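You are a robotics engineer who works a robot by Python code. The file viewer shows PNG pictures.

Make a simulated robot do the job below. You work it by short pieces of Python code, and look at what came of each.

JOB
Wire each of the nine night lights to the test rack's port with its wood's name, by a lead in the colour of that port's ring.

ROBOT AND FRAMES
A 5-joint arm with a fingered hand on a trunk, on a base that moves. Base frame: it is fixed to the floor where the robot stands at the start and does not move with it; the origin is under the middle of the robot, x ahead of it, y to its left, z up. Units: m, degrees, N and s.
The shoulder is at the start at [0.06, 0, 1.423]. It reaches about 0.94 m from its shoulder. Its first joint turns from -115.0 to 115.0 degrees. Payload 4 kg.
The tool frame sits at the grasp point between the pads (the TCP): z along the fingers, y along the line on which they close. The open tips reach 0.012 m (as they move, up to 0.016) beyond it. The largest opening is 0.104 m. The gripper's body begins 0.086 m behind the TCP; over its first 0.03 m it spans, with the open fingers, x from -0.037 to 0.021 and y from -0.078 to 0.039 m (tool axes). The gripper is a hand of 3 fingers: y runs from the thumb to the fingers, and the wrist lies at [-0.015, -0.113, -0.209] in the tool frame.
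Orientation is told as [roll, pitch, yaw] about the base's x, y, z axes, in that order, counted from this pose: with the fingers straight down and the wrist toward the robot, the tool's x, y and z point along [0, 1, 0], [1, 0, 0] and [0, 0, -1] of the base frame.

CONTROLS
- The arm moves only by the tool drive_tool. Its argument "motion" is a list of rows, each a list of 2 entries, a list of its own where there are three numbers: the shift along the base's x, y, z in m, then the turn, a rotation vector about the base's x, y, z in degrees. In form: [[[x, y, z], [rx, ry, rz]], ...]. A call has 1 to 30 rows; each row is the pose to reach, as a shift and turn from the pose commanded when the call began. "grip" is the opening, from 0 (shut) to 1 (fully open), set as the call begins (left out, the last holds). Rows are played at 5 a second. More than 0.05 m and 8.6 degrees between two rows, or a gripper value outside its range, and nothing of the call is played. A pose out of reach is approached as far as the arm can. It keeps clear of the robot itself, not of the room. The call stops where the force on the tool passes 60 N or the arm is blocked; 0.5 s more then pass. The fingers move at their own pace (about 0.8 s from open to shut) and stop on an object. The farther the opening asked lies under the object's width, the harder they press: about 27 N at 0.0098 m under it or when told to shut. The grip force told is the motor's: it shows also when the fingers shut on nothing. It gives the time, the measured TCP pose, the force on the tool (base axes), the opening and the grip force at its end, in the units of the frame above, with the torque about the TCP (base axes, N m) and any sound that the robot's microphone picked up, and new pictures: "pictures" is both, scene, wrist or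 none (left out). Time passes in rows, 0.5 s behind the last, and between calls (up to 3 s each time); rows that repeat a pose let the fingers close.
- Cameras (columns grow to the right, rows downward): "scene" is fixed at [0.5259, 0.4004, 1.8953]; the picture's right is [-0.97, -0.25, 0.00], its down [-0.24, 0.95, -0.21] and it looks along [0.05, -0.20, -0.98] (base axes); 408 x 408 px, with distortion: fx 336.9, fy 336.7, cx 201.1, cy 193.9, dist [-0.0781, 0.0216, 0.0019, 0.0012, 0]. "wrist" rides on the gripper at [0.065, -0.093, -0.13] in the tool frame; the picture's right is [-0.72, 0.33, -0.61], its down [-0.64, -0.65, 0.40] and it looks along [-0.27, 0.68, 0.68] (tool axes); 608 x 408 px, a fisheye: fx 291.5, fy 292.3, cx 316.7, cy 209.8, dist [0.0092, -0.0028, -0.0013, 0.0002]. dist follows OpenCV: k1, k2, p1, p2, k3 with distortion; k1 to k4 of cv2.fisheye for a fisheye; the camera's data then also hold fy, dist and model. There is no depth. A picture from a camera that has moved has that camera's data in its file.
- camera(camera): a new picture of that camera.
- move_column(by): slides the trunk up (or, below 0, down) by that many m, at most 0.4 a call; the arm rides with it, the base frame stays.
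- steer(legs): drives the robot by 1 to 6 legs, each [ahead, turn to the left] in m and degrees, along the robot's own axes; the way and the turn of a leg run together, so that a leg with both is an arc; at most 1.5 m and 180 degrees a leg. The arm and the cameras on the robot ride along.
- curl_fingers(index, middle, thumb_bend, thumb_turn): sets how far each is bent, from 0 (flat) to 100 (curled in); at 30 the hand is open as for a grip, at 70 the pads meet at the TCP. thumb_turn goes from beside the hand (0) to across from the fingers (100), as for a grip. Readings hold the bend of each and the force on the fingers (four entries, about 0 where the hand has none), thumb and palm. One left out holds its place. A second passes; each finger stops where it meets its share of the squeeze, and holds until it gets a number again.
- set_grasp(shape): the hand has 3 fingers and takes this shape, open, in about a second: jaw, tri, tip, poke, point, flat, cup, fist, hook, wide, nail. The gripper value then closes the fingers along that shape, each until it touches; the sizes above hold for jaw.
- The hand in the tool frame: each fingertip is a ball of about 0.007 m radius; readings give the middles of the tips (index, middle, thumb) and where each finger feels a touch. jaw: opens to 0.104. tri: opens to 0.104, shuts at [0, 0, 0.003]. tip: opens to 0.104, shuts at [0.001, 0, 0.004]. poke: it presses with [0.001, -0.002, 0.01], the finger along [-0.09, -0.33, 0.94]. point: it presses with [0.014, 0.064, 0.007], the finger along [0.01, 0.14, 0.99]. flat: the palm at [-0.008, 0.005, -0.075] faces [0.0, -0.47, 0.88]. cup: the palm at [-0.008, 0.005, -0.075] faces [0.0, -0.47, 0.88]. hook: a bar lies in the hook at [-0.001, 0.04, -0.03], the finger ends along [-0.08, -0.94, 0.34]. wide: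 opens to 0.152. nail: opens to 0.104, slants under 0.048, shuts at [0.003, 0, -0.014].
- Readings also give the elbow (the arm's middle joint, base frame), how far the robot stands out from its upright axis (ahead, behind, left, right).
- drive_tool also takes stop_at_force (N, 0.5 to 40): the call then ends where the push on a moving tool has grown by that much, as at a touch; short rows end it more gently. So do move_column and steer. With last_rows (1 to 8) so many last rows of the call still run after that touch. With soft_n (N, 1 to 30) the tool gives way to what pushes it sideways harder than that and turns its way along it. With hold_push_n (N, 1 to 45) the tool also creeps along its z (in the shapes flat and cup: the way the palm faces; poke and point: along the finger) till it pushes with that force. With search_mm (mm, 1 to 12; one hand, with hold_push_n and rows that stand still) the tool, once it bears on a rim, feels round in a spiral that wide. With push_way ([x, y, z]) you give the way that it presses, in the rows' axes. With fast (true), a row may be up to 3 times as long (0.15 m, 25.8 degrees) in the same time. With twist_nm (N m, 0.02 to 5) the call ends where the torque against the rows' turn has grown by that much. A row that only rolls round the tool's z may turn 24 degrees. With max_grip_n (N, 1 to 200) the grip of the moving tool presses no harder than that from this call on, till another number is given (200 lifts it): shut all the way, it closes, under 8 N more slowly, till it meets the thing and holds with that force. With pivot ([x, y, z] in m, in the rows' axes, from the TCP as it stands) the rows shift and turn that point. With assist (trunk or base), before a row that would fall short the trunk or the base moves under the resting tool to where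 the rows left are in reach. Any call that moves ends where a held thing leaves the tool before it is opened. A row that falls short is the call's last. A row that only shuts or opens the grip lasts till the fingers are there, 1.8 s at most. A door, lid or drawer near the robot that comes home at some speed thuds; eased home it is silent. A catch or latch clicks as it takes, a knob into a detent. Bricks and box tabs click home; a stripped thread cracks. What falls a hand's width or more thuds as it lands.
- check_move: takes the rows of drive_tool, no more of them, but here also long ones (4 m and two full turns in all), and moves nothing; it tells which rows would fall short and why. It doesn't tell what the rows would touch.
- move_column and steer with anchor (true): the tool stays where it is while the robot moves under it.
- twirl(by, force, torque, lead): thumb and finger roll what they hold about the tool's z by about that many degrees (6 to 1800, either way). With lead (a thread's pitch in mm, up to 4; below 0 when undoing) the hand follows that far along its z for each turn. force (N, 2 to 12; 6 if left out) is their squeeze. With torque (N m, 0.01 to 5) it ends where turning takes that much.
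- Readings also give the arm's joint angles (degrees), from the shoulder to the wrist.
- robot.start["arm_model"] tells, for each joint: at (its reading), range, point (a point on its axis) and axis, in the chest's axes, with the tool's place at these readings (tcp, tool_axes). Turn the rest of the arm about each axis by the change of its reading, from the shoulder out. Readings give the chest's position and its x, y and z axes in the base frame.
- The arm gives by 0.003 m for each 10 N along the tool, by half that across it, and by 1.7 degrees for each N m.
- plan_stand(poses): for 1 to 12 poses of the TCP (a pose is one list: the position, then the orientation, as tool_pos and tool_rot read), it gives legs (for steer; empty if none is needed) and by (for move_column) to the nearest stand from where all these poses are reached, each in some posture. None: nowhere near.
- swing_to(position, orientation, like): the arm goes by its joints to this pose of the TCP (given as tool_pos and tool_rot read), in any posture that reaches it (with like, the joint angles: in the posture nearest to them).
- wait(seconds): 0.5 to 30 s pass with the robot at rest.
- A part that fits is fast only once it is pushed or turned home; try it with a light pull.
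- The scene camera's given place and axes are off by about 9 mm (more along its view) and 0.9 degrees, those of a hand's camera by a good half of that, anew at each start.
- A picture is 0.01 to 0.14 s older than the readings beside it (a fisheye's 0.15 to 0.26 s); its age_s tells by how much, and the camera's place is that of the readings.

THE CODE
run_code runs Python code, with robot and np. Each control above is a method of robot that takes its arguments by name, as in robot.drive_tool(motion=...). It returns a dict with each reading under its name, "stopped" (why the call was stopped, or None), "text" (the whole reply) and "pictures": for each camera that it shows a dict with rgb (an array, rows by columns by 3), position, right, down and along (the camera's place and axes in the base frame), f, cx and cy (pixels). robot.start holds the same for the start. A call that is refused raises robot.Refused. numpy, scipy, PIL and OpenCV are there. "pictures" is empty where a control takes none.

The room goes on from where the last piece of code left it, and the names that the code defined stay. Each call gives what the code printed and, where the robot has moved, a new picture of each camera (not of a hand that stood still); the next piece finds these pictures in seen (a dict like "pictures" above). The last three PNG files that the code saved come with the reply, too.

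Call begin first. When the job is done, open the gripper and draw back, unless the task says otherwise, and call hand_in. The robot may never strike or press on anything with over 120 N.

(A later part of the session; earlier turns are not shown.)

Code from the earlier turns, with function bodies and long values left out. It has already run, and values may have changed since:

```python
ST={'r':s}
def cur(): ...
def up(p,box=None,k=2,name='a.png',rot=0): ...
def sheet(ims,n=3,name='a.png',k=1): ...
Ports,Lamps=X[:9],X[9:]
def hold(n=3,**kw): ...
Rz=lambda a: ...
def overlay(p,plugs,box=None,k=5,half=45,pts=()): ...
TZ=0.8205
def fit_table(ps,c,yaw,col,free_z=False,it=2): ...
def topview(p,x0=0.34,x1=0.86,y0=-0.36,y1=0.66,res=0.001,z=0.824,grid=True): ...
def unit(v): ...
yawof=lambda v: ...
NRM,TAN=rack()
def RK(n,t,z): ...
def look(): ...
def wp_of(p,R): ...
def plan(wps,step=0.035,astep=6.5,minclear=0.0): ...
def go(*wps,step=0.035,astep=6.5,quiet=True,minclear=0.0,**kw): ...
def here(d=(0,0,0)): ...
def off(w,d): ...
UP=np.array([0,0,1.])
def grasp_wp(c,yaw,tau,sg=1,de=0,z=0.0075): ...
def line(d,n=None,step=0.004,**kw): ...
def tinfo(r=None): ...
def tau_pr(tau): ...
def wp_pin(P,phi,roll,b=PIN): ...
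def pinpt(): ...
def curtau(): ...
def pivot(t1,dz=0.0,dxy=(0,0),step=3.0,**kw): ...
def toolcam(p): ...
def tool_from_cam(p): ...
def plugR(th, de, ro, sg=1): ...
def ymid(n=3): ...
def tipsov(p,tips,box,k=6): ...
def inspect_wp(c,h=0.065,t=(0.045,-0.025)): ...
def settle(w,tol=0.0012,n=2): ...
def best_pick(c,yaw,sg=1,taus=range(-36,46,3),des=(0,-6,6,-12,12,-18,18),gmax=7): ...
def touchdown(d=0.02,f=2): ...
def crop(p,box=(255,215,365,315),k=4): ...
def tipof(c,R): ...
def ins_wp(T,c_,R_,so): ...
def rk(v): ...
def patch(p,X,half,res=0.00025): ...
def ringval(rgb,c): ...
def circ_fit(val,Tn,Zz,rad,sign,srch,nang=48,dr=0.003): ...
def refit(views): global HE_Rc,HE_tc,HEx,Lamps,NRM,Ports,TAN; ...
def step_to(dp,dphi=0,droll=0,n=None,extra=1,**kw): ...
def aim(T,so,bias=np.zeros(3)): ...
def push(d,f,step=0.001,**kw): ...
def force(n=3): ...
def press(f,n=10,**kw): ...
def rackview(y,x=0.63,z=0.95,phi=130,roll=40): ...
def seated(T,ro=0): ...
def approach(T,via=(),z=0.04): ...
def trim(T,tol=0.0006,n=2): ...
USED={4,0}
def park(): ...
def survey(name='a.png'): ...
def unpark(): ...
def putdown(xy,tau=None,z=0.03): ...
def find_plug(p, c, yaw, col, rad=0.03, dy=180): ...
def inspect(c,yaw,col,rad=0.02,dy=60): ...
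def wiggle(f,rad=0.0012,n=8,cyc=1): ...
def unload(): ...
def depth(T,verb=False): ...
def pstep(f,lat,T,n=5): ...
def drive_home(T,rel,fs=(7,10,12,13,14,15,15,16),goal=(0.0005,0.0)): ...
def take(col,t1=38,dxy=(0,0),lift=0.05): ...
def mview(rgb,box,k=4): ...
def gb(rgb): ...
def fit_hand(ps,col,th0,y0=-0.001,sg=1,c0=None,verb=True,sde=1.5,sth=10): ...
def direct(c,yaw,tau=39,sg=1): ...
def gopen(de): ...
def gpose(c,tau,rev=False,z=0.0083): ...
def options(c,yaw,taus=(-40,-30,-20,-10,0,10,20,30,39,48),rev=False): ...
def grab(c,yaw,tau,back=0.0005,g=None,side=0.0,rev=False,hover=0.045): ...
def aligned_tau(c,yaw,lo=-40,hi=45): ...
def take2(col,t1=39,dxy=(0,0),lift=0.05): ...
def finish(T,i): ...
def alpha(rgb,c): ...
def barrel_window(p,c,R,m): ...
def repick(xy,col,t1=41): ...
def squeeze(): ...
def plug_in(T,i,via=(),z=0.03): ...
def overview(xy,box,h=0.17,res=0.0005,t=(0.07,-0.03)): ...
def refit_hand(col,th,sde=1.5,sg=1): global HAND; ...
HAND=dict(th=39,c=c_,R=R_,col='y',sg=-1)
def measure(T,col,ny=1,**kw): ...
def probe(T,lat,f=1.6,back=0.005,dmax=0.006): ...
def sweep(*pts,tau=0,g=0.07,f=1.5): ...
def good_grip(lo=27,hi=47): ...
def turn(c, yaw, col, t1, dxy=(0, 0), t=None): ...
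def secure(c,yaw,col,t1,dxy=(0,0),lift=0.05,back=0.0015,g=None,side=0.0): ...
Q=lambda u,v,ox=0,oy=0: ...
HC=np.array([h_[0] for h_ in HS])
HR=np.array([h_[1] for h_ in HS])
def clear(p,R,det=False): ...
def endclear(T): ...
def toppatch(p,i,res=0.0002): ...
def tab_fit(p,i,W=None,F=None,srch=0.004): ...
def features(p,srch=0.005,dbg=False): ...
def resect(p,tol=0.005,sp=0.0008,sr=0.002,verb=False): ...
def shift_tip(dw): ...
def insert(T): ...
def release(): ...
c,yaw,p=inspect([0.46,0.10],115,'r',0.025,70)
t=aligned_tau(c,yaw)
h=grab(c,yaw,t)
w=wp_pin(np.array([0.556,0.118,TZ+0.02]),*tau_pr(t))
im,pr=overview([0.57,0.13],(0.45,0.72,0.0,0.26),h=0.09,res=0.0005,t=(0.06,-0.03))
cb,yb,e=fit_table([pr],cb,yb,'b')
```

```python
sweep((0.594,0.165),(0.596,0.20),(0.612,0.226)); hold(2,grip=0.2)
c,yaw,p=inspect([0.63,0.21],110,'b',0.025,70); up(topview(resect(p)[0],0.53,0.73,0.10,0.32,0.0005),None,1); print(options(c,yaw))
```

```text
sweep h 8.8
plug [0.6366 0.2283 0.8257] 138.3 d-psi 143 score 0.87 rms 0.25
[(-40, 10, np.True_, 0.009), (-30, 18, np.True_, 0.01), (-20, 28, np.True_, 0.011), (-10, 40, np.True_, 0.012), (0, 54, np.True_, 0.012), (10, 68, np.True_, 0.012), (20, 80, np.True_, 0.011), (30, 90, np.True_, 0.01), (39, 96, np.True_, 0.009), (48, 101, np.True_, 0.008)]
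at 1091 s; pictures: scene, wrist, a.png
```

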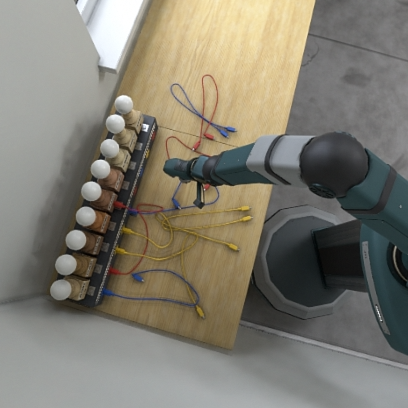

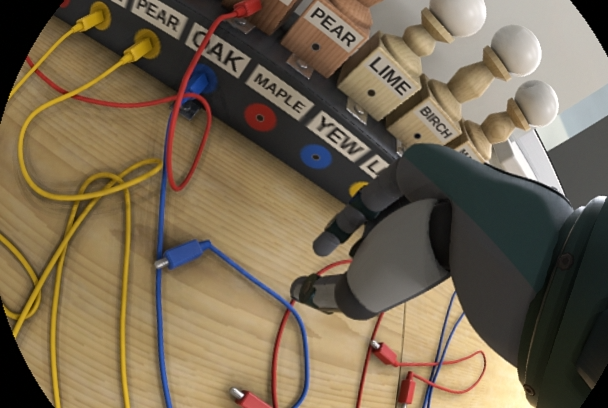

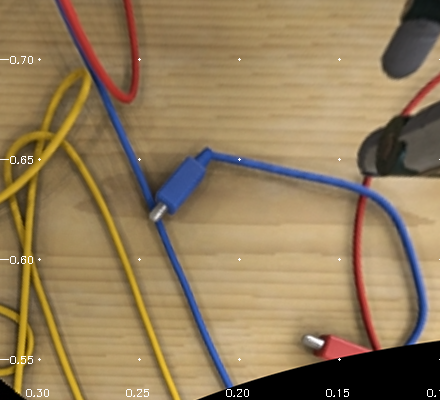

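```python
c,yaw,p=turn(c,yaw,'b',18,(-0.015,-0.035)); i0=overlay(p,[(c,Rz(yaw))],half=50,k=4)
ims=secure(c,yaw,'b',34); sheet([i0]+ims,3); endclear(Lamps[1])
```

```text
tau -40.0 askew 10 touch h 8.5 xy err [ 0.4 -0.7] True
light 0.007 4.9
plug [0.6268 0.202  0.8257] 71.0 d-psi 78 score 0.98 rms 0.16
tau 7.423554190794634 askew 0 touch h 7.2 xy err [ 1.7 -0.7] True
light 0.0084 3.7 4.4
in hand th,de,ro [29.   0.5 -0.8] tip [19.4  0.2 15.6] pinch fwd/up [-1.1 -1.2] rms 0.12 barrel
gf 27.0 good True
[ 10.  75.  53.  28. 125.] {'table': (0.0864, 0), 'rack': (0.0009, 0), 'lamps': (0.0107, 0), 'bulbs': (0.0381, 13), 'wall': (0.1316, 5)}
at 1126 s; pictures: scene, wrist, a.png
```

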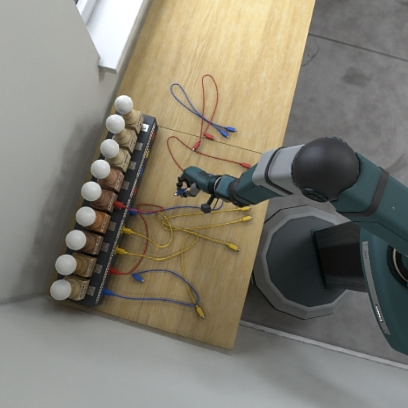

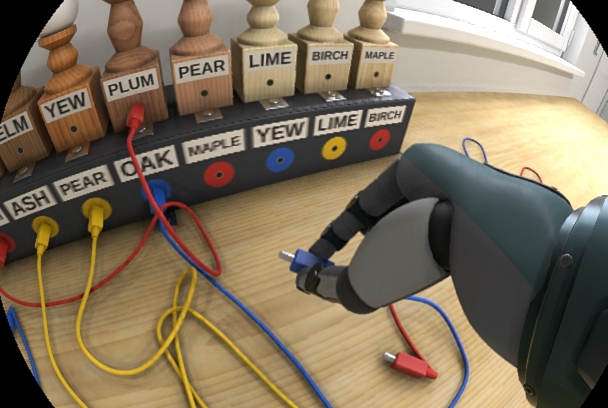

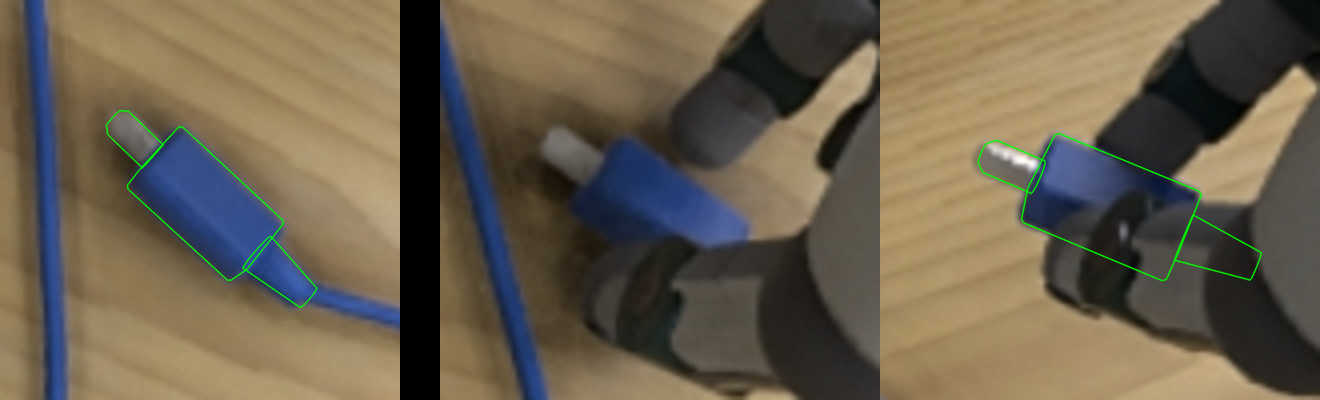

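```python
def plug_in(T,i,via=(),z=0.025):
    endclear(T); ims=approach(T,via,z)[1:]
    if np.abs(HAND['rel'][1:]).max()>0.0025 or abs(HAND['rel'][0]+0.005)>0.003:
        aim(T,0.005); ims=[measure(T,HAND['col'])]
    if np.abs(HAND['rel'][1:]).max()>0.0025: print('UNSTEADY'); return False,ims
    ok,im2=insert(T); ims+=im2; print('OK',ok)
    if ok: ims.append(finish(T,i))
    return ok,ims
def finish(T,i):
    y=float(np.clip(T[1]-0.07,0.0,0.44)); p=rackview(y,0.62,0.98); pr,o,d=resect(p); USED.add(i); return overlay(pr,[seated(T,45)],half=48,k=4)
T=Lamps[1]; ok,ims=plug_in(T,10,via=[(np.array([0.60,0.22,0.99]),140,60),(np.array([0.62,0.42,0.99]),145,100)]); sheet(ims,4)
```

```text
[ 10.  75.  53.  28. 125.] {'table': (0.0864, 0), 'rack': (0.0009, 0), 'lamps': (0.0107, 0), 'bulbs': (0.0381, 13), 'wall': (0.1316, 5)}
F [ 0.1  0.  -0.7]
th,de [26.1 -2.4] tip rel [-13.2  -0.5   1.3] dir [-0.1  4.5] feat 6 shift 1.0
th,de [27.9 -2.9] tip rel [-4.1  1.7  1.6] dir [ 1.6 -1.2] feat 3 shift 0.6
th,de [26.2 -1.8] tip rel [-3.4 -0.2  0. ] dir [-0.3 -0.7] feat 2 shift 1.4
probe [0.  0.3] -> [1.6 0.4 0.2] stop tips 0.0006 0.0011
 p 5 rel [3.2 0.6 0.9] F [-4.5 -0.5 -1.5] tx 0.001 0.0008  
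 p 8 rel [ 4.5  0.4 -0. ] F [-5.2 -1.3 -0.9] tx 0.001 -0.0001  
 p 10 rel [5.6 0.3 0.2] F [-8.  -2.5 -2.3] tx 0.001 -0.0001  
 p 12 rel [ 6.2  0.7 -0.1] F [-11.4  -4.   -0.7] tx 0.001 -0.0001  
 p 13 rel [ 6.6  0.7 -0. ] F [-12.6  -4.   -0.5] tx 0.001 -0.0001  
 p 14 rel [9.5 0.8 0. ] F [-10.4  -3.5  -0.4] tx 0.001 0.0003  snap
 p 13 rel [10.4  0.2  0.3] F [-12.5  -3.6   0. ] tx 0.001 0.0001  
unloaded [ 1.1 -1.  -0.6]
OK True
at 1168 s; pictures: scene, wrist, a.png
```

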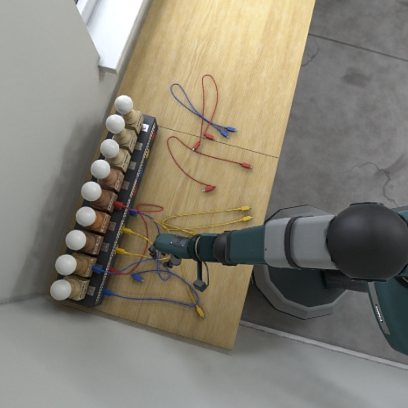

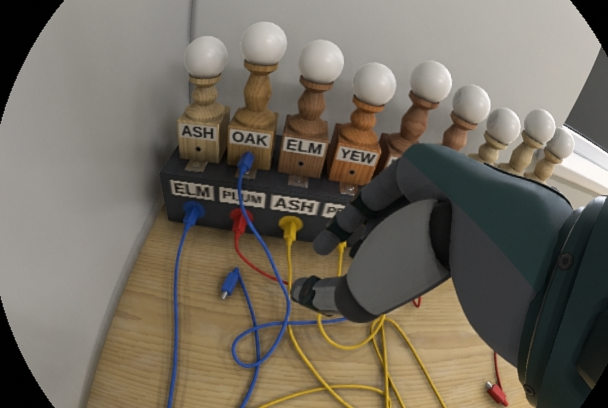

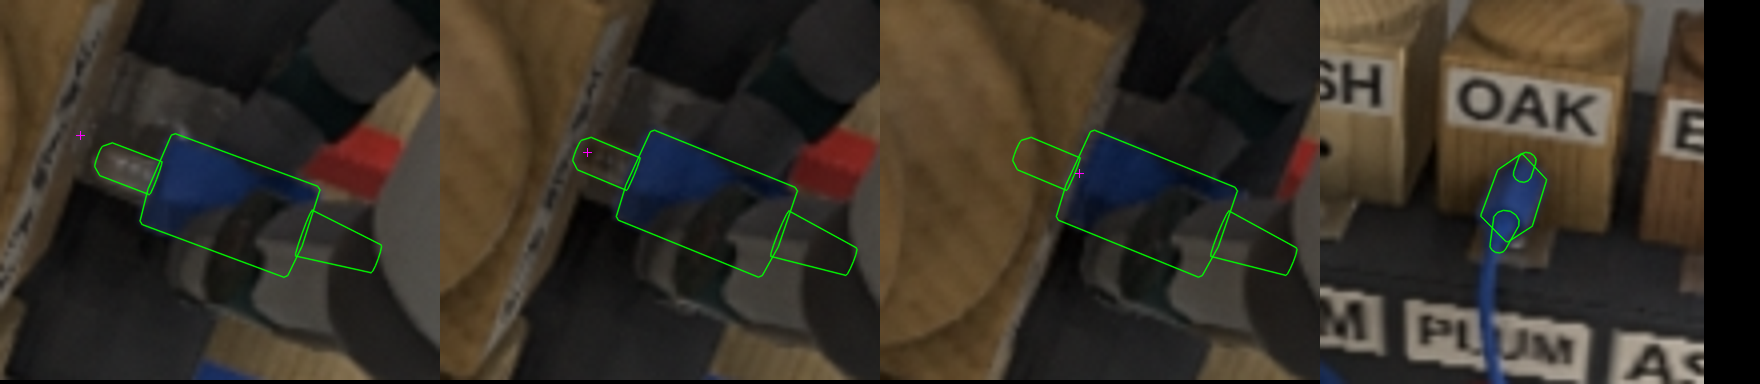

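```python
_clear=clear
def clear(p,R,det=False):
    ds=_clear(p,R,True); X=p+HC@R.T; S=np.r_[Ports,Lamps][sorted(USED)]; d=X[:,None]-S[None]; a=np.clip(-(d@NRM),0,0.034); dd=np.linalg.norm(d+a[...,None]*NRM,axis=2).min(1)-0.0075-HR
    ds['plugs']=(round(float(dd.min()),4),int(dd.argmin()))
    return ds if det else min(v[0] for v in ds.values())
print(USED); endclear(Lamps[0]); endclear(Lamps[2]); endclear(Lamps[3])
im,pr=overview([0.58,0.44],(0.40,0.79,0.20,0.61),h=0.17,res=0.0005); up(im,None,1)
```

```text
{0, 1, 2, 3, 4, 10, 13}
[  5.  83.  35.  41. 130.] {'table': (0.0863, 0), 'rack': (0.0008, 0), 'lamps': (0.0118, 0), 'bulbs': (0.0196, 13), 'wall': (0.0676, 5), 'plugs': (0.0024, 1)}
[ 14.  74.  53.  33. 119.] {'table': (0.0878, 0), 'rack': (0.0023, 0), 'lamps': (0.0118, 0), 'bulbs': (0.0418, 9), 'wall': (0.1939, 5), 'plugs': (0.0461, 2)}
[ 20.  72.  57.  31. 114.] {'table': (0.0886, 0), 'rack': (0.0031, 0), 'lamps': (0.0118, 0), 'bulbs': (0.0296, 13), 'wall': (0.2571, 5), 'plugs': (0.0028, 1)}
at 1171 s; pictures: scene, wrist, a.png
```

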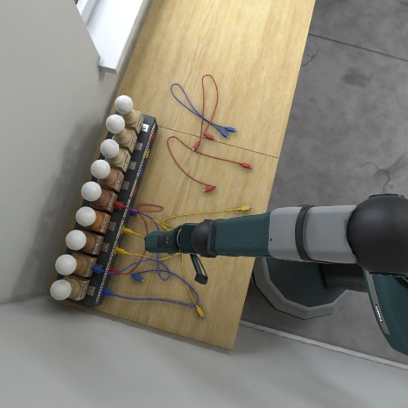

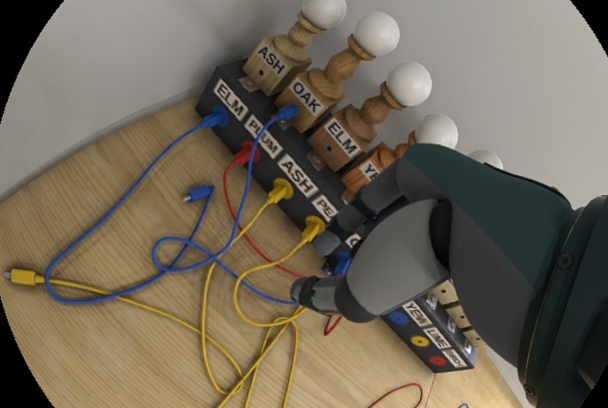

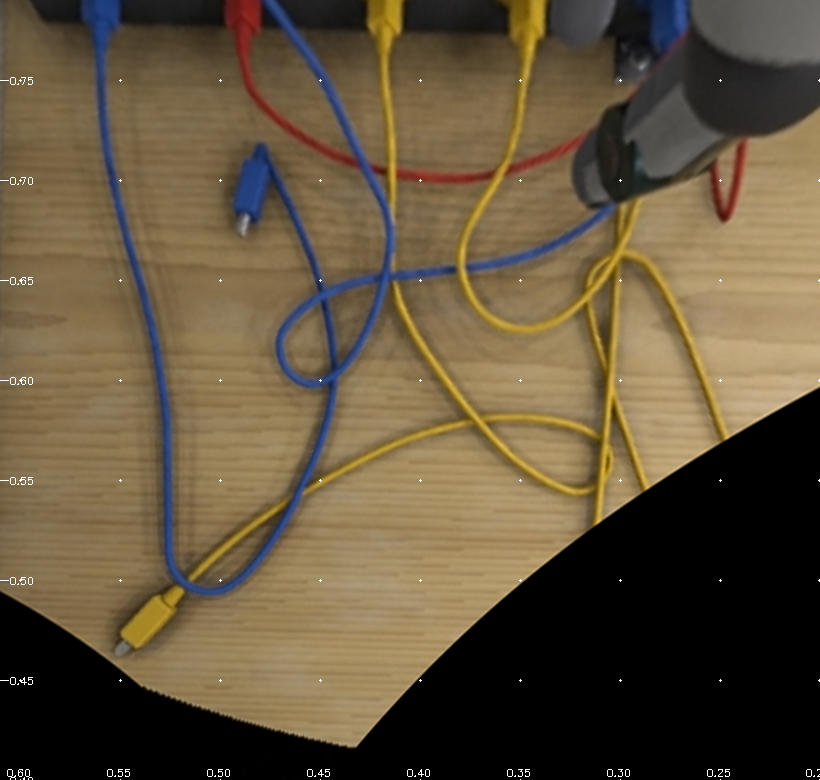

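```python
sweep((0.668,0.474),(0.672,0.497),(0.682,0.512)); hold(2,grip=0.2)
c,yaw,p=inspect([0.70,0.497],125,'b',0.025,70); up(topview(resect(p)[0],0.58,0.78,0.40,0.60,0.0005),None,1); print(options(c,yaw))
```

```text
sweep h 7.4
plug [0.7098 0.4874 0.8257] 129.1 d-psi 111 score 0.94 rms 0.22
[(-40, -21, np.True_, 0.009), (-30, -14, np.True_, 0.01), (-20, -4, np.True_, 0.011), (-10, 8, np.True_, 0.005), (0, 22, np.True_, -0.004), (10, 36, np.True_, -0.005), (20, 48, np.True_, -0.002), (30, 58, np.True_, 0.005), (39, 64, np.True_, 0.009), (48, 69, np.True_, 0.008)]
at 1183 s; pictures: scene, wrist, a.png
```

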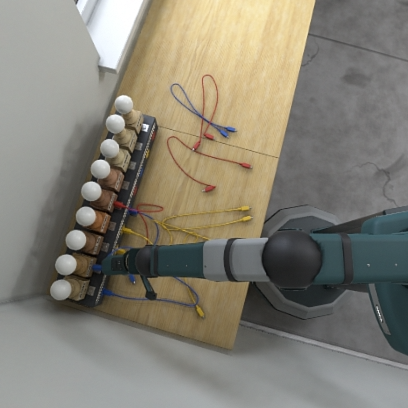

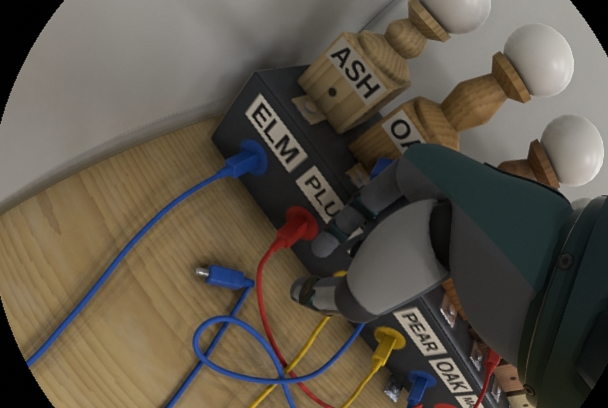

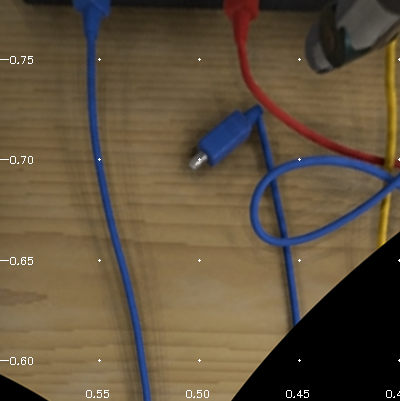

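```python
go(here(-NRM*0.03))
h=grab(c,yaw,-21,back=-0.001,g=0.17); assert h<0.0108
line(UP*0.0005); hold(8,grip=0.0,max_grip_n=4); tinfo(); line(UP*0.001); line(np.array([-0.035,0.016,0])); 
pivot(12,0,(-0.04,0.0)); P=pinpt(); yw=yawof(np.cross(cur()[1][:,1],-UP)); touchdown(0.005,1.5); hold(4,grip=0.2); line(UP*0.025,step=0.008)
c,yaw,p=inspect(P,yw,'b',0.025,80); up(topview(resect(p)[0],0.55,0.75,0.40,0.60,0.0005),None,1); print(options(c,yaw))
```

```text
tau -21 askew -5 touch h 9.3 xy err [0.4 0.5] True
  w 0.0087 gf 2.8 ff [3.2, 0.0, 0.0, 0.1, 3.4, 0.0] tips [0.0006, 0.0109, 0.0036] [0.0002, -0.0116, 0.0028] touch [[0.0006, 0.0062, 0.004], None, [0.0003, -0.0059, 0.0031]] F [-0.4, -0.1, -0.5] pos [0.7081, 0.4891, 0.8342]
plug [0.6401 0.5081 0.8257] 85.8 d-psi 64 score 0.99 rms 0.14
[(-40, -68, np.True_, 0.009), (-30, -61, np.True_, 0.01), (-20, -51, np.True_, 0.011), (-10, -39, np.True_, 0.012), (0, -25, np.True_, 0.012), (10, -11, np.True_, 0.012), (20, 1, np.True_, 0.011), (30, 11, np.True_, 0.01), (39, 17, np.True_, 0.009), (48, 22, np.True_, 0.008)]
at 1204 s; pictures: scene, wrist, a.png
```

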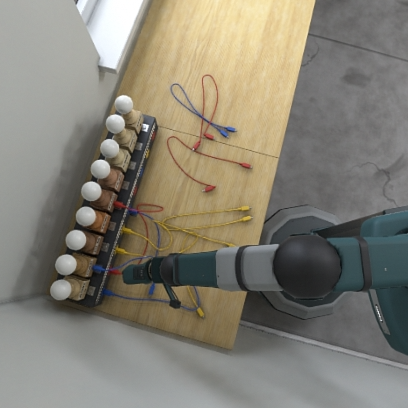

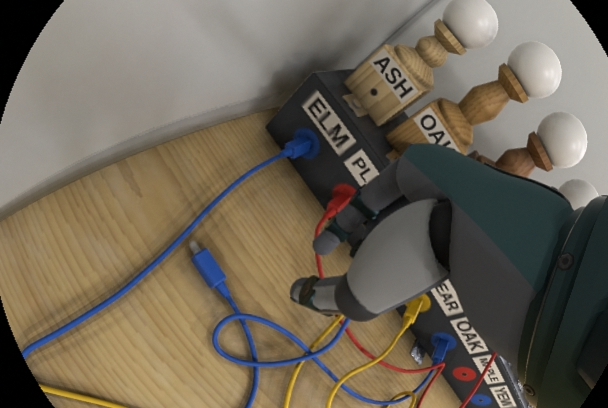

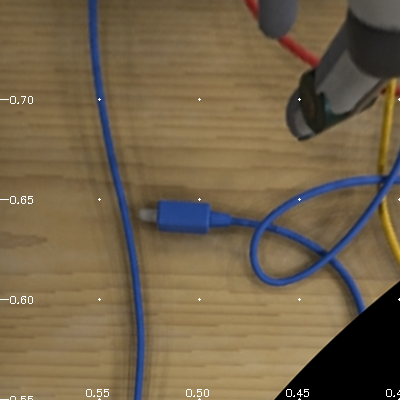

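```python
ims=secure(c,yaw,'b',35,lift=0.06)[1:]
if good_grip():
    T=Lamps[2]; ok,im2=plug_in(T,11,via=[(np.array([0.62,0.48,0.97]),140,70),(np.array([0.66,0.42,0.98]),148,110)]); ims+=im2
sheet(ims,5,k=0.85)
```

```text
tau 18.87106409697002 askew 0 touch h 9.2 xy err [ 1.3 -1.8] True
light 0.0077 3.3 3.1
reclosed
in hand th,de,ro [27.8  0.8 -2.5] tip [22.1 -0.7 16.2] pinch fwd/up [-3.7 -0.9] rms 0.12 barrel
gf 12.3 good False
at 1223 s; pictures: scene, wrist, a.png
```

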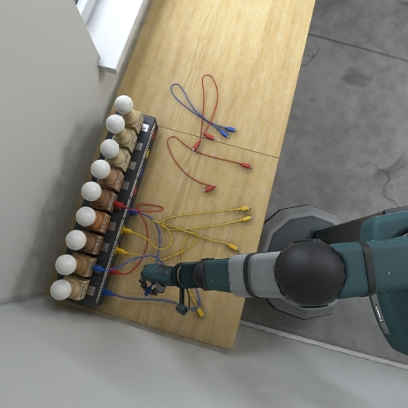

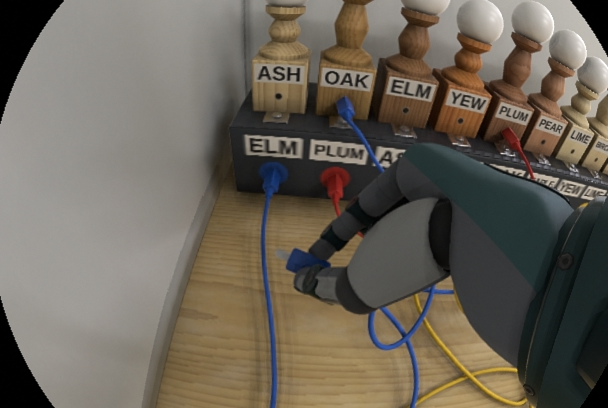

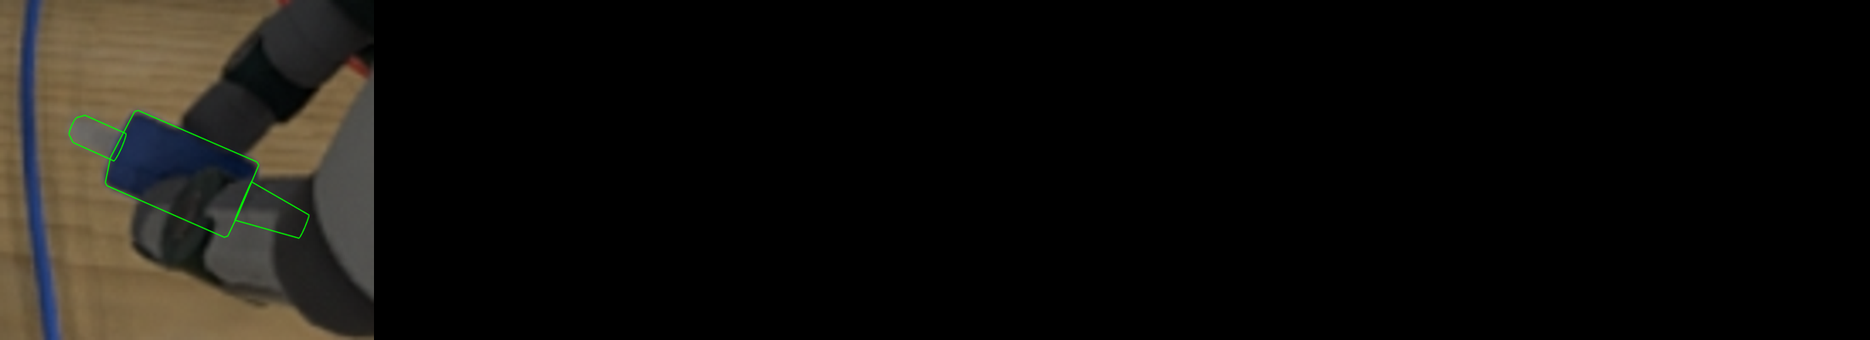

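```python
def firm(col,n=2):
    line(-UP*max(0,pinpt()[2]-TZ-0.025),step=0.008)
    for i in range(n):
        hold(3,grip=0.045); hold(5,grip=0.0)
        if ST['r']['grip_force']>20: break
    line(UP*0.04,step=0.008); im=refit_hand(col,HAND['th']); print('gf',ST['r']['grip_force'],good_grip(24)); return im
ims=[firm('b')]
if good_grip(24):
    T=Lamps[2]; ok,im2=plug_in(T,11,via=[(np.array([0.62,0.48,0.97]),140,70),(np.array([0.66,0.42,0.98]),148,110)]); ims+=im2
sheet(ims,len(ims),k=0.85)
```

```text
in hand th,de,ro [31.2 -1.2 -1.6] tip [20.3 -1.3 18.8] pinch fwd/up [-3.6 -2.6] rms 0.12 barrel
gf 12.3 False
at 1232 s; pictures: scene, wrist, a.png
```

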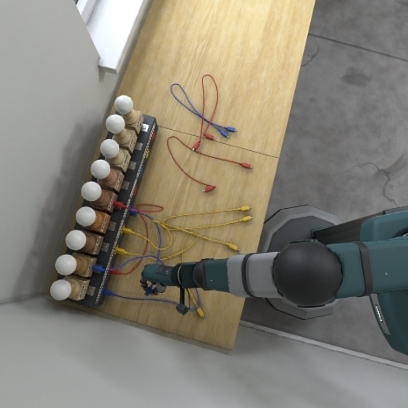

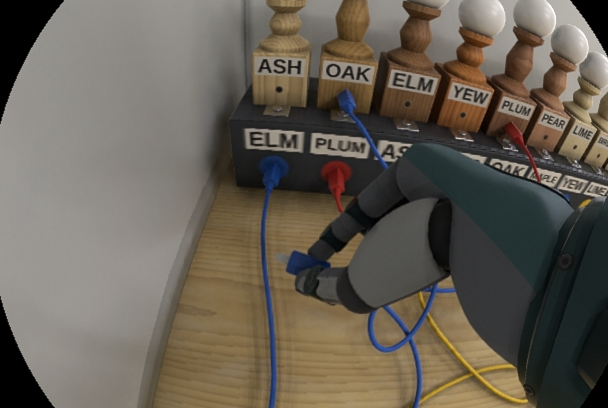

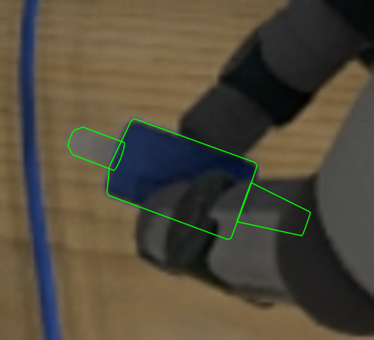

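```python
import inspect as _insp
tinfo()
```

```text
  w 0.0049 gf 12.3 ff [12.5, 0.0, 0.0, 0.0, 12.3, 0.1] tips [0.0009, 0.0088, 0.0041] [-0.0003, -0.0114, 0.0031] touch [[0.0014, 0.0052, 0.0039], None, [0.0005, -0.0073, 0.0035]] F [-0.4, -0.6, -0.2] pos [0.64, 0.503, 0.8883]
at 1232 s; pictures: none, as the robot has not moved
```

```python
p0_=look()
c,yaw=putdown((0.635,0.50),31)
print(c,yaw)
c,yaw,p=inspect(c,yaw,'b',0.025,80)
print(options(c,yaw)); print(aligned_tau(c,yaw))
up(p0_,None,2,'a.png'); up(p,None,2,'b.png')
```

```text
[0.6364 0.5042 0.828 ] 74.53771362481233
plug [0.6384 0.503  0.8257] 77.4 d-psi 56 score 0.98 rms 0.14
[(-40, -77, np.True_, 0.009), (-30, -69, np.True_, 0.01), (-20, -59, np.True_, 0.011), (-10, -47, np.True_, 0.012), (0, -33, np.True_, 0.012), (10, -19, np.True_, 0.012), (20, -7, np.True_, 0.011), (30, 3, np.True_, 0.01), (39, 9, np.True_, 0.009), (48, 14, np.True_, 0.008)]
26.806551579733924
at 1241 s; pictures: scene, wrist, a.png, b.png
```

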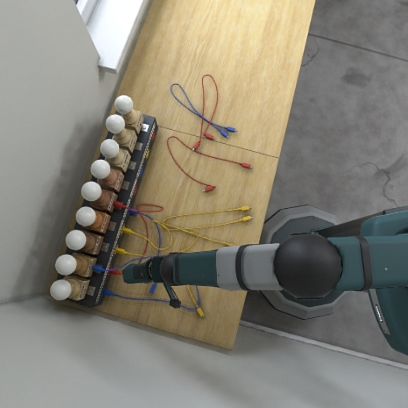

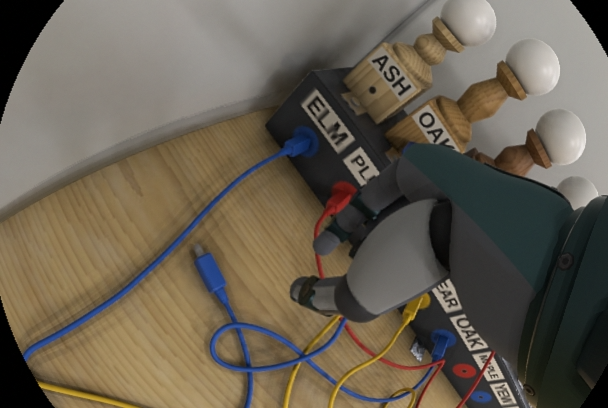

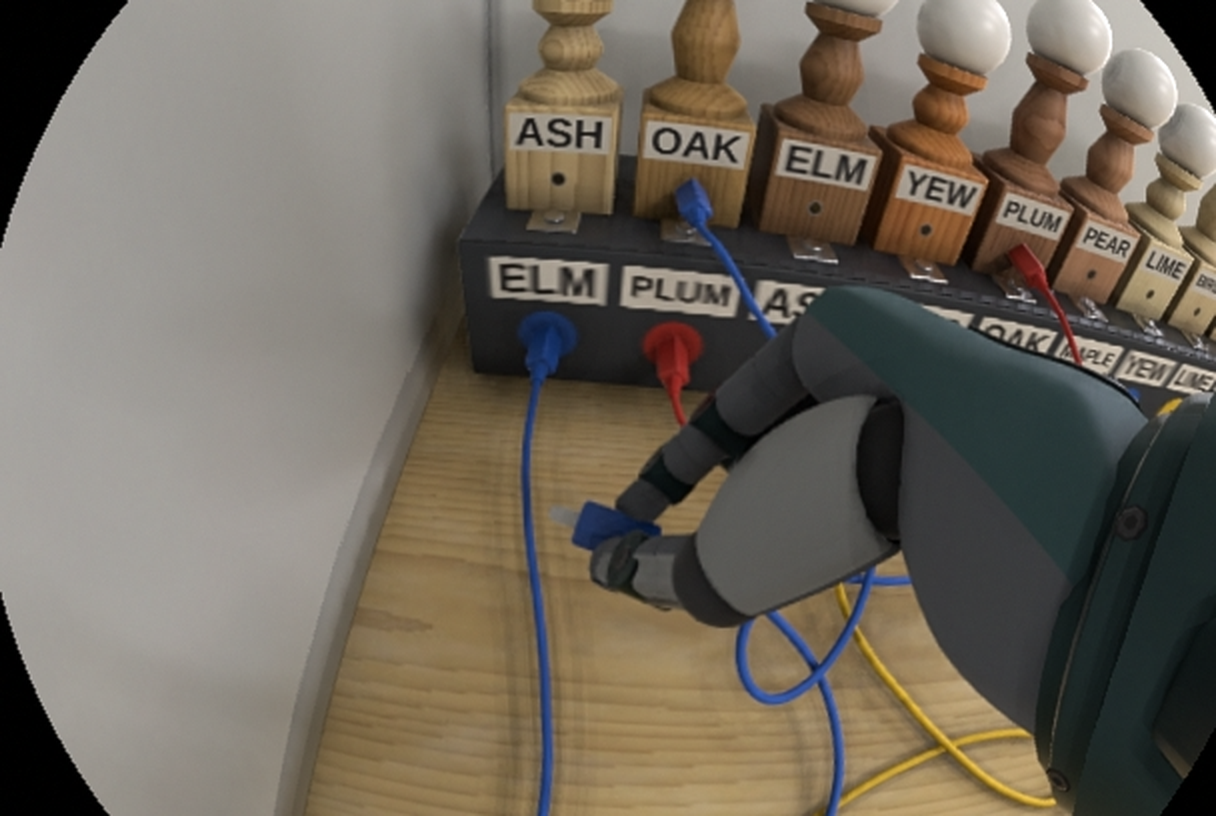

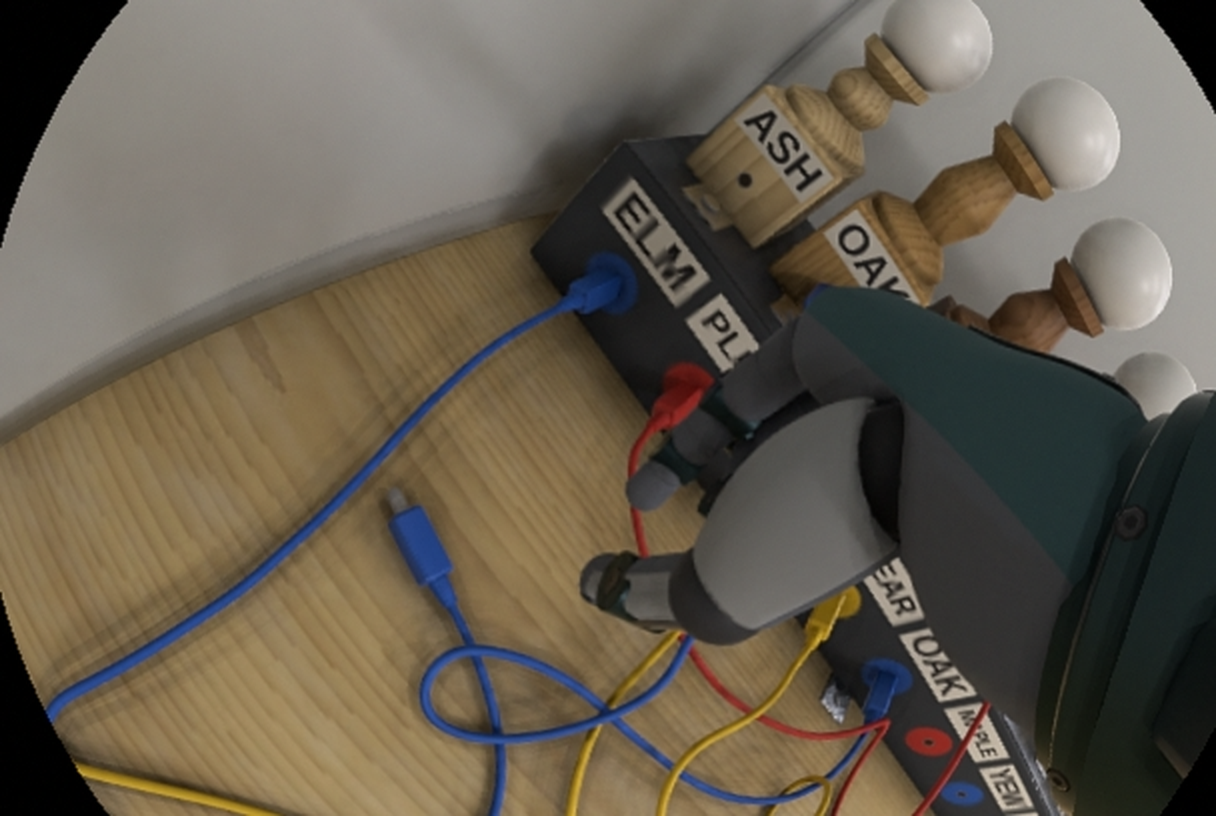

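```python
ims=secure(c,yaw,'b',34,back=0.001); tinfo(); sheet(ims,2,'a.png',1)
```

```text
tau 26.806551579733924 askew 0 touch h 10.1 xy err [ 2.2 -0.6] True
light 0.0082 2.8 2.8
reclosed
in hand th,de,ro [32.3  0.8 -1.3] tip [19.5 -0.7 18. ] pinch fwd/up [-2.5 -1.9] rms 0.12 barrel
gf 11.6 good False
  w 0.006 gf 11.6 ff [11.4, 0.1, 0.0, 0.0, 11.4, 0.0] tips [0.0013, 0.0092, 0.0037] [0.0012, -0.0114, 0.0029] touch [[0.0013, 0.0049, 0.004], None, [0.0013, -0.007, 0.003]] F [-0.8, 0.4, 0.8] pos [0.639, 0.499, 0.8837]
at 1259 s; pictures: scene, wrist, a.png
```

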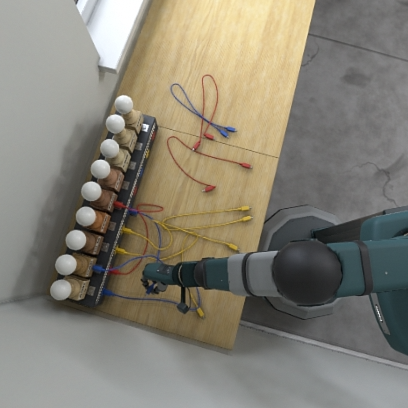

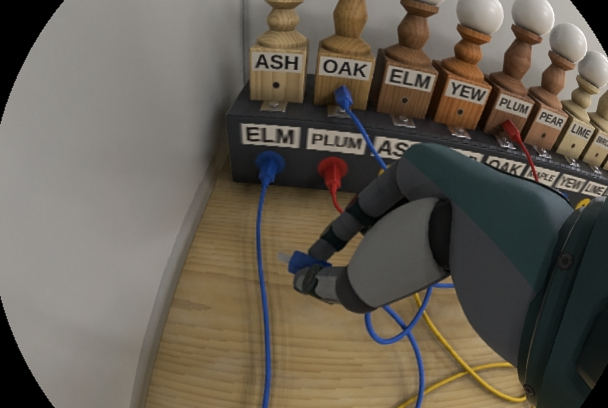

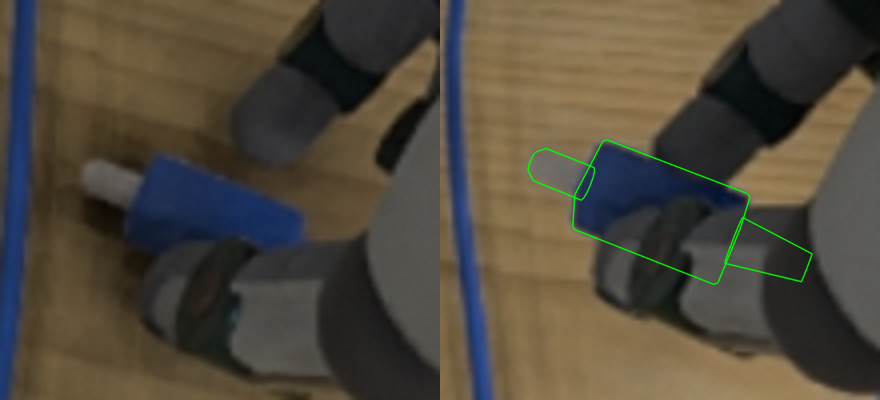

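```python
for n in (14,17,20,24):
    r=hold(3,grip=0.0,max_grip_n=n); print(n,r['grip_force'],r['width'])
r=hold(2,grip=0.0,max_grip_n=200); print(r['text'])
```

```text
14 7.0 0.0072
17 7.7 0.0081
20 9.2 0.0077
24 11.2 0.0064
t: 1262.2
tool_pos: [0.639, 0.499, 0.8837]
tool_rot: [34.1, -0.1, -18.9]
ft_force: [-0.5, -0.4, -0.5]
mean force: [-0.14, 0.29, -0.28]
ft_torque: [0.01, 0.03, 0.03]
width: 0.0059
grip_force: 12.1
shape: tip
bend: [67.0, 100.0, 67.0, 100.0]
finger forces: [11.3, 0.0, 0.0, 0.0, 11.2, 0.0]
fingertips: [[0.0004, 0.0096, 0.0036], [-0.0082, -0.0025, -0.0575], [0.0014, -0.0117, 0.0029]]
touch: [[0.0007, 0.0056, 0.0029], -, [0.0014, -0.0078, 0.0037]]
joint angles: [5.8, 63.7, 0.0, 100.0, 0.0, -32.3, 48.4]
elbow: [0.3593, 0.3707, 1.3799]
joints allow a turn about the tool's z of: [0.0, 0.0]
trunk travel left (down, up): [-0.776, 0.214]
robot x, y, heading: [-0.0005, 0.2522, 23.6]
stands out: [0.708, 0.286, 0.326, 0.326]
chest position: [-0.0005, 0.2496, 1.2619]
chest axes: [[0.9165, 0.3999, -0.0001], [-0.3999, 0.9165, -0.0001], [0.0, 0.0001, 1.0]]
at 1262 s; pictures: scene, wrist
```

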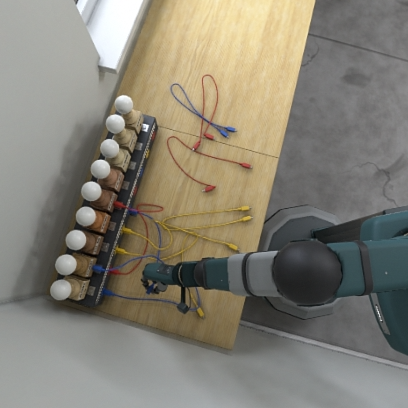

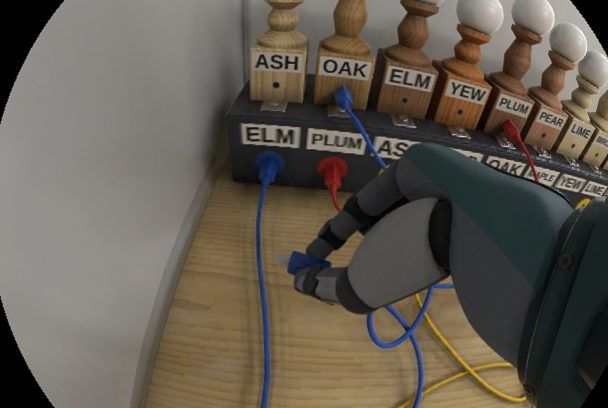

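```python
im0=refit_hand('b',30)
c,yaw=putdown((0.635,0.50),HAND['th'])
c,yaw,p=inspect(c,yaw,'b',0.025,80)
t=aligned_tau(c,yaw,hi=37); h=grab(c,yaw,t,back=0.0015); assert h<0.0108
line(UP*0.0004)
hold(8,grip=0.0,max_grip_n=4); tinfo()
if abs(curtau()-34)>3: pivot(34,0.0006); touchdown(0.005,1.5); line(UP*0.0004)
for n in (6,8,10,12,14,17,20,23,27):
    r=hold(2,grip=0.0,max_grip_n=n); print(n,r['grip_force'],r['width'],r['fingertips'][0],r['fingertips'][2])
sheet([im0,crop(look())],2,'a.png',1)
```

```text
in hand th,de,ro [32.5 -0.6 -1.1] tip [19.1 -1.2 18.6] pinch fwd/up [-2.5 -2.4] rms 0.12 barrel
plug [0.6376 0.5026 0.8257] 76.2 d-psi 55 score 0.98 rms 0.14
tau 28.088708251633516 askew 0 touch h 8.5 xy err [-1.8 -0.2] True
  w 0.0042 gf 2.7 ff [3.8, 0.0, 0.1, 0.1, 3.7, 0.1] tips [0.0016, 0.0102, 0.0049] [0.0001, -0.0123, 0.0033] touch [[0.0003, 0.0043, 0.0048], None, [0.0, -0.0071, 0.0039]] F [0.0, -0.4, 0.4] pos [0.6351, 0.499, 0.8342]
6 2.9 0.0043 [0.0016, 0.0102, 0.0049] [0.0001, -0.0123, 0.0033]
8 3.8 0.0043 [0.0008, 0.0088, 0.0042] [0.0002, -0.0145, 0.0036]
10 4.3 0.0047 [0.0008, 0.0088, 0.0042] [0.0014, -0.0125, 0.0035]
12 5.8 0.0047 [0.0008, 0.0088, 0.0042] [0.0014, -0.0125, 0.0035]
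14 6.1 0.0043 [0.0008, 0.0088, 0.0042] [0.0014, -0.0125, 0.0035]
17 7.5 0.0047 [0.0008, 0.0088, 0.0042] [0.0014, -0.0125, 0.0035]
20 9.2 0.0055 [0.0015, 0.0091, 0.0042] [0.0014, -0.0125, 0.0035]
23 10.4 0.0047 [0.0028, 0.0096, 0.0052] [0.0014, -0.0125, 0.0035]
27 12.2 0.0051 [0.0008, 0.0085, 0.0034] [0.0019, -0.0118, 0.0038]
at 1288 s; pictures: scene, wrist, a.png
```

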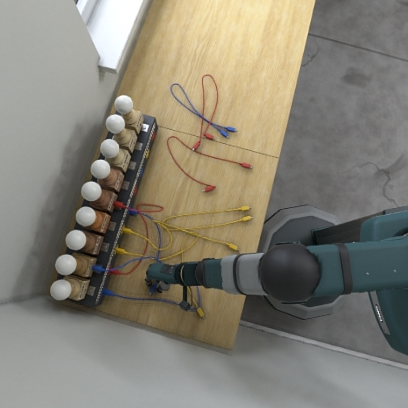

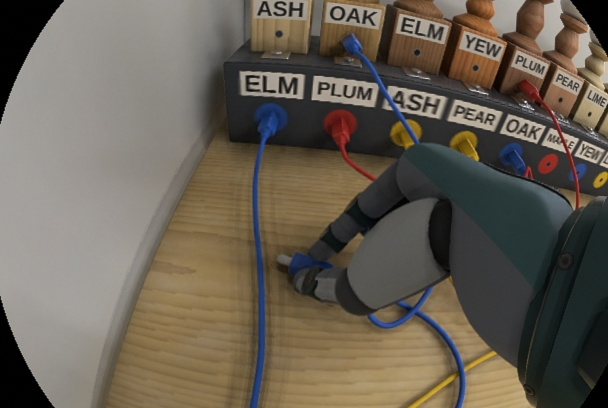

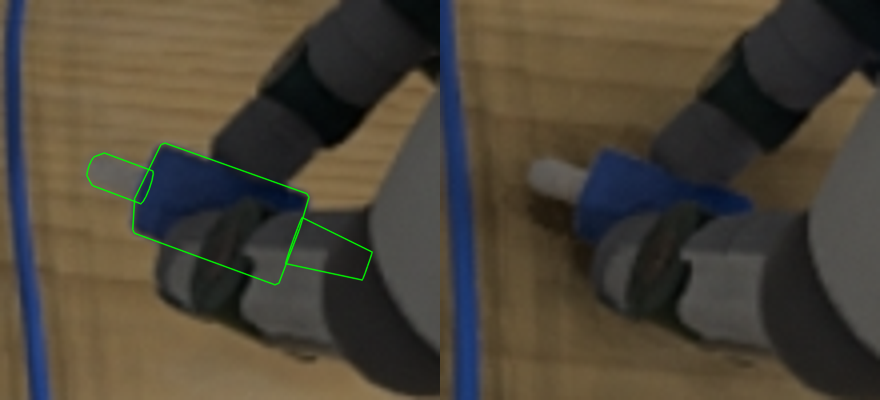

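```python
def trial(name,g=0.17,mg=200,n=6):
    hold(4,grip=g,max_grip_n=200); r=hold(n,grip=0.0,max_grip_n=mg); print(name,'gf',r['grip_force'],'w',r['width'],'touch',r['touch'],'F',r['ft_force'],'h',round((pinpt()[2]-TZ)*1e3,1)); return crop(look())
ims=[trial('same')]
hold(4,grip=0.17); dd=np.cross(cur()[1][:,1],-UP); dd=unit(dd); line(dd*0.003); ims.append(trial('fwd3'))
hold(4,grip=0.17); line(UP*0.001); ims.append(trial('fwd3 up1'))
sheet(ims,3,'a.png',1)
```

```text
same gf 27.1 w 0.0069 touch [[0.0002, 0.007, 0.0039], None, [0.001, -0.0056, 0.0023]] F [-0.1, 1.5, -0.6] h 10.5
fwd3 gf 27.0 w 0.0061 touch [[0.0005, 0.0066, 0.0042], None, [-0.0002, -0.0048, 0.0032]] F [0.7, 0.6, -0.4] h 8.5
fwd3 up1 gf 27.3 w 0.008 touch [[0.001, 0.0056, 0.0026], None, [-0.0007, -0.0063, 0.0016]] F [0.1, -0.3, 0.3] h 10.9
at 1303 s; pictures: scene, wrist, a.png
```

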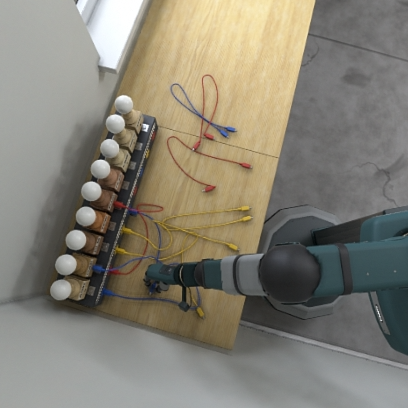

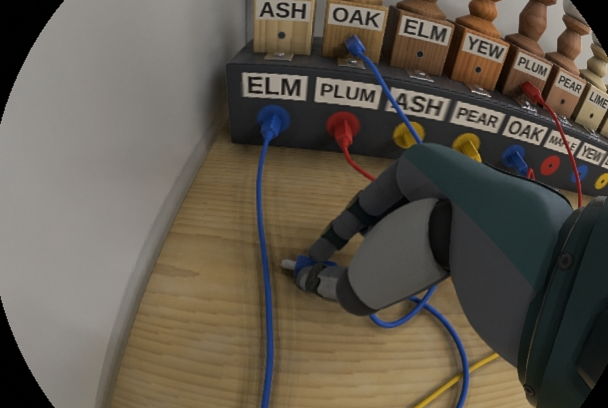

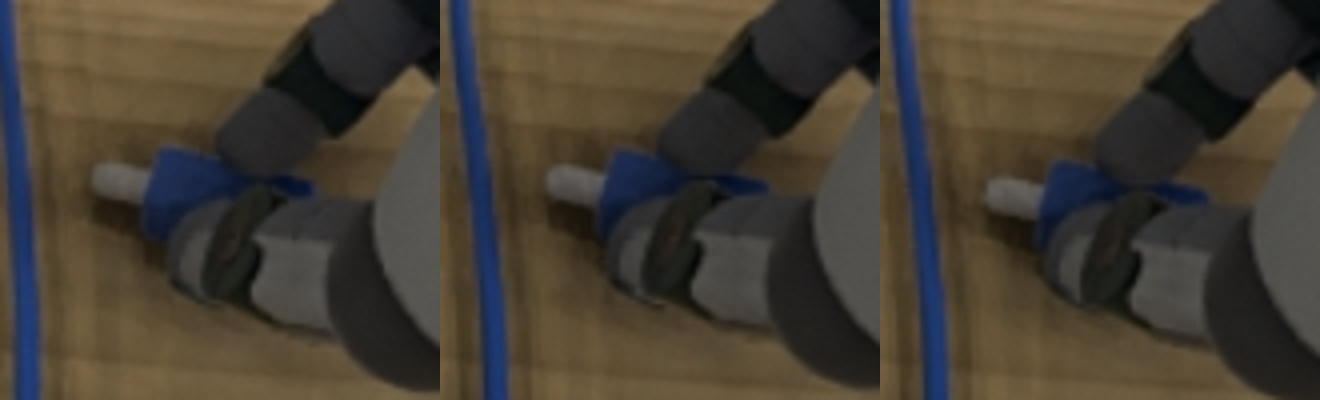

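```python
hold(4,grip=0.17); line(-dd*0.0035); touchdown(0.005,1.5); line(UP*0.0003)
r=hold(6,grip=0.0,max_grip_n=200); tinfo(); i0=crop(look())
line(UP*0.05,step=0.008); i1=refit_hand('b',34); print(good_grip()); tinfo()
sheet([i0,i1],2,'a.png',1)
```

```text
w 0.0083 gf 11.7 ff [10.3, 0.0, 0.1, 0.1, 10.4, 0.1] tips [0.0022, 0.0115, 0.0038] [0.0001, -0.0104, 0.003] touch [[0.0013, 0.006, 0.0033], None, [0.0005, -0.0058, 0.0028]] F [-0.1, 0.4, -0.7] pos [0.635, 0.499, 0.8325]
in hand th,de,ro [34.9 -1.9 -1. ] tip [19.   0.3 21. ] pinch fwd/up [-3.9 -3.5] rms 0.13 barrel
False
  w 0.0082 gf 11.8 ff [10.3, 0.1, 0.1, 0.0, 10.4, 0.0] tips [0.0022, 0.0115, 0.0038] [0.0026, -0.0107, 0.003] touch [[0.0023, 0.0078, 0.0042], None, [0.0029, -0.005, 0.0032]] F [0.4, 1.5, 0.2] pos [0.6359, 0.4994, 0.8823]
at 1312 s; pictures: scene, wrist, a.png
```

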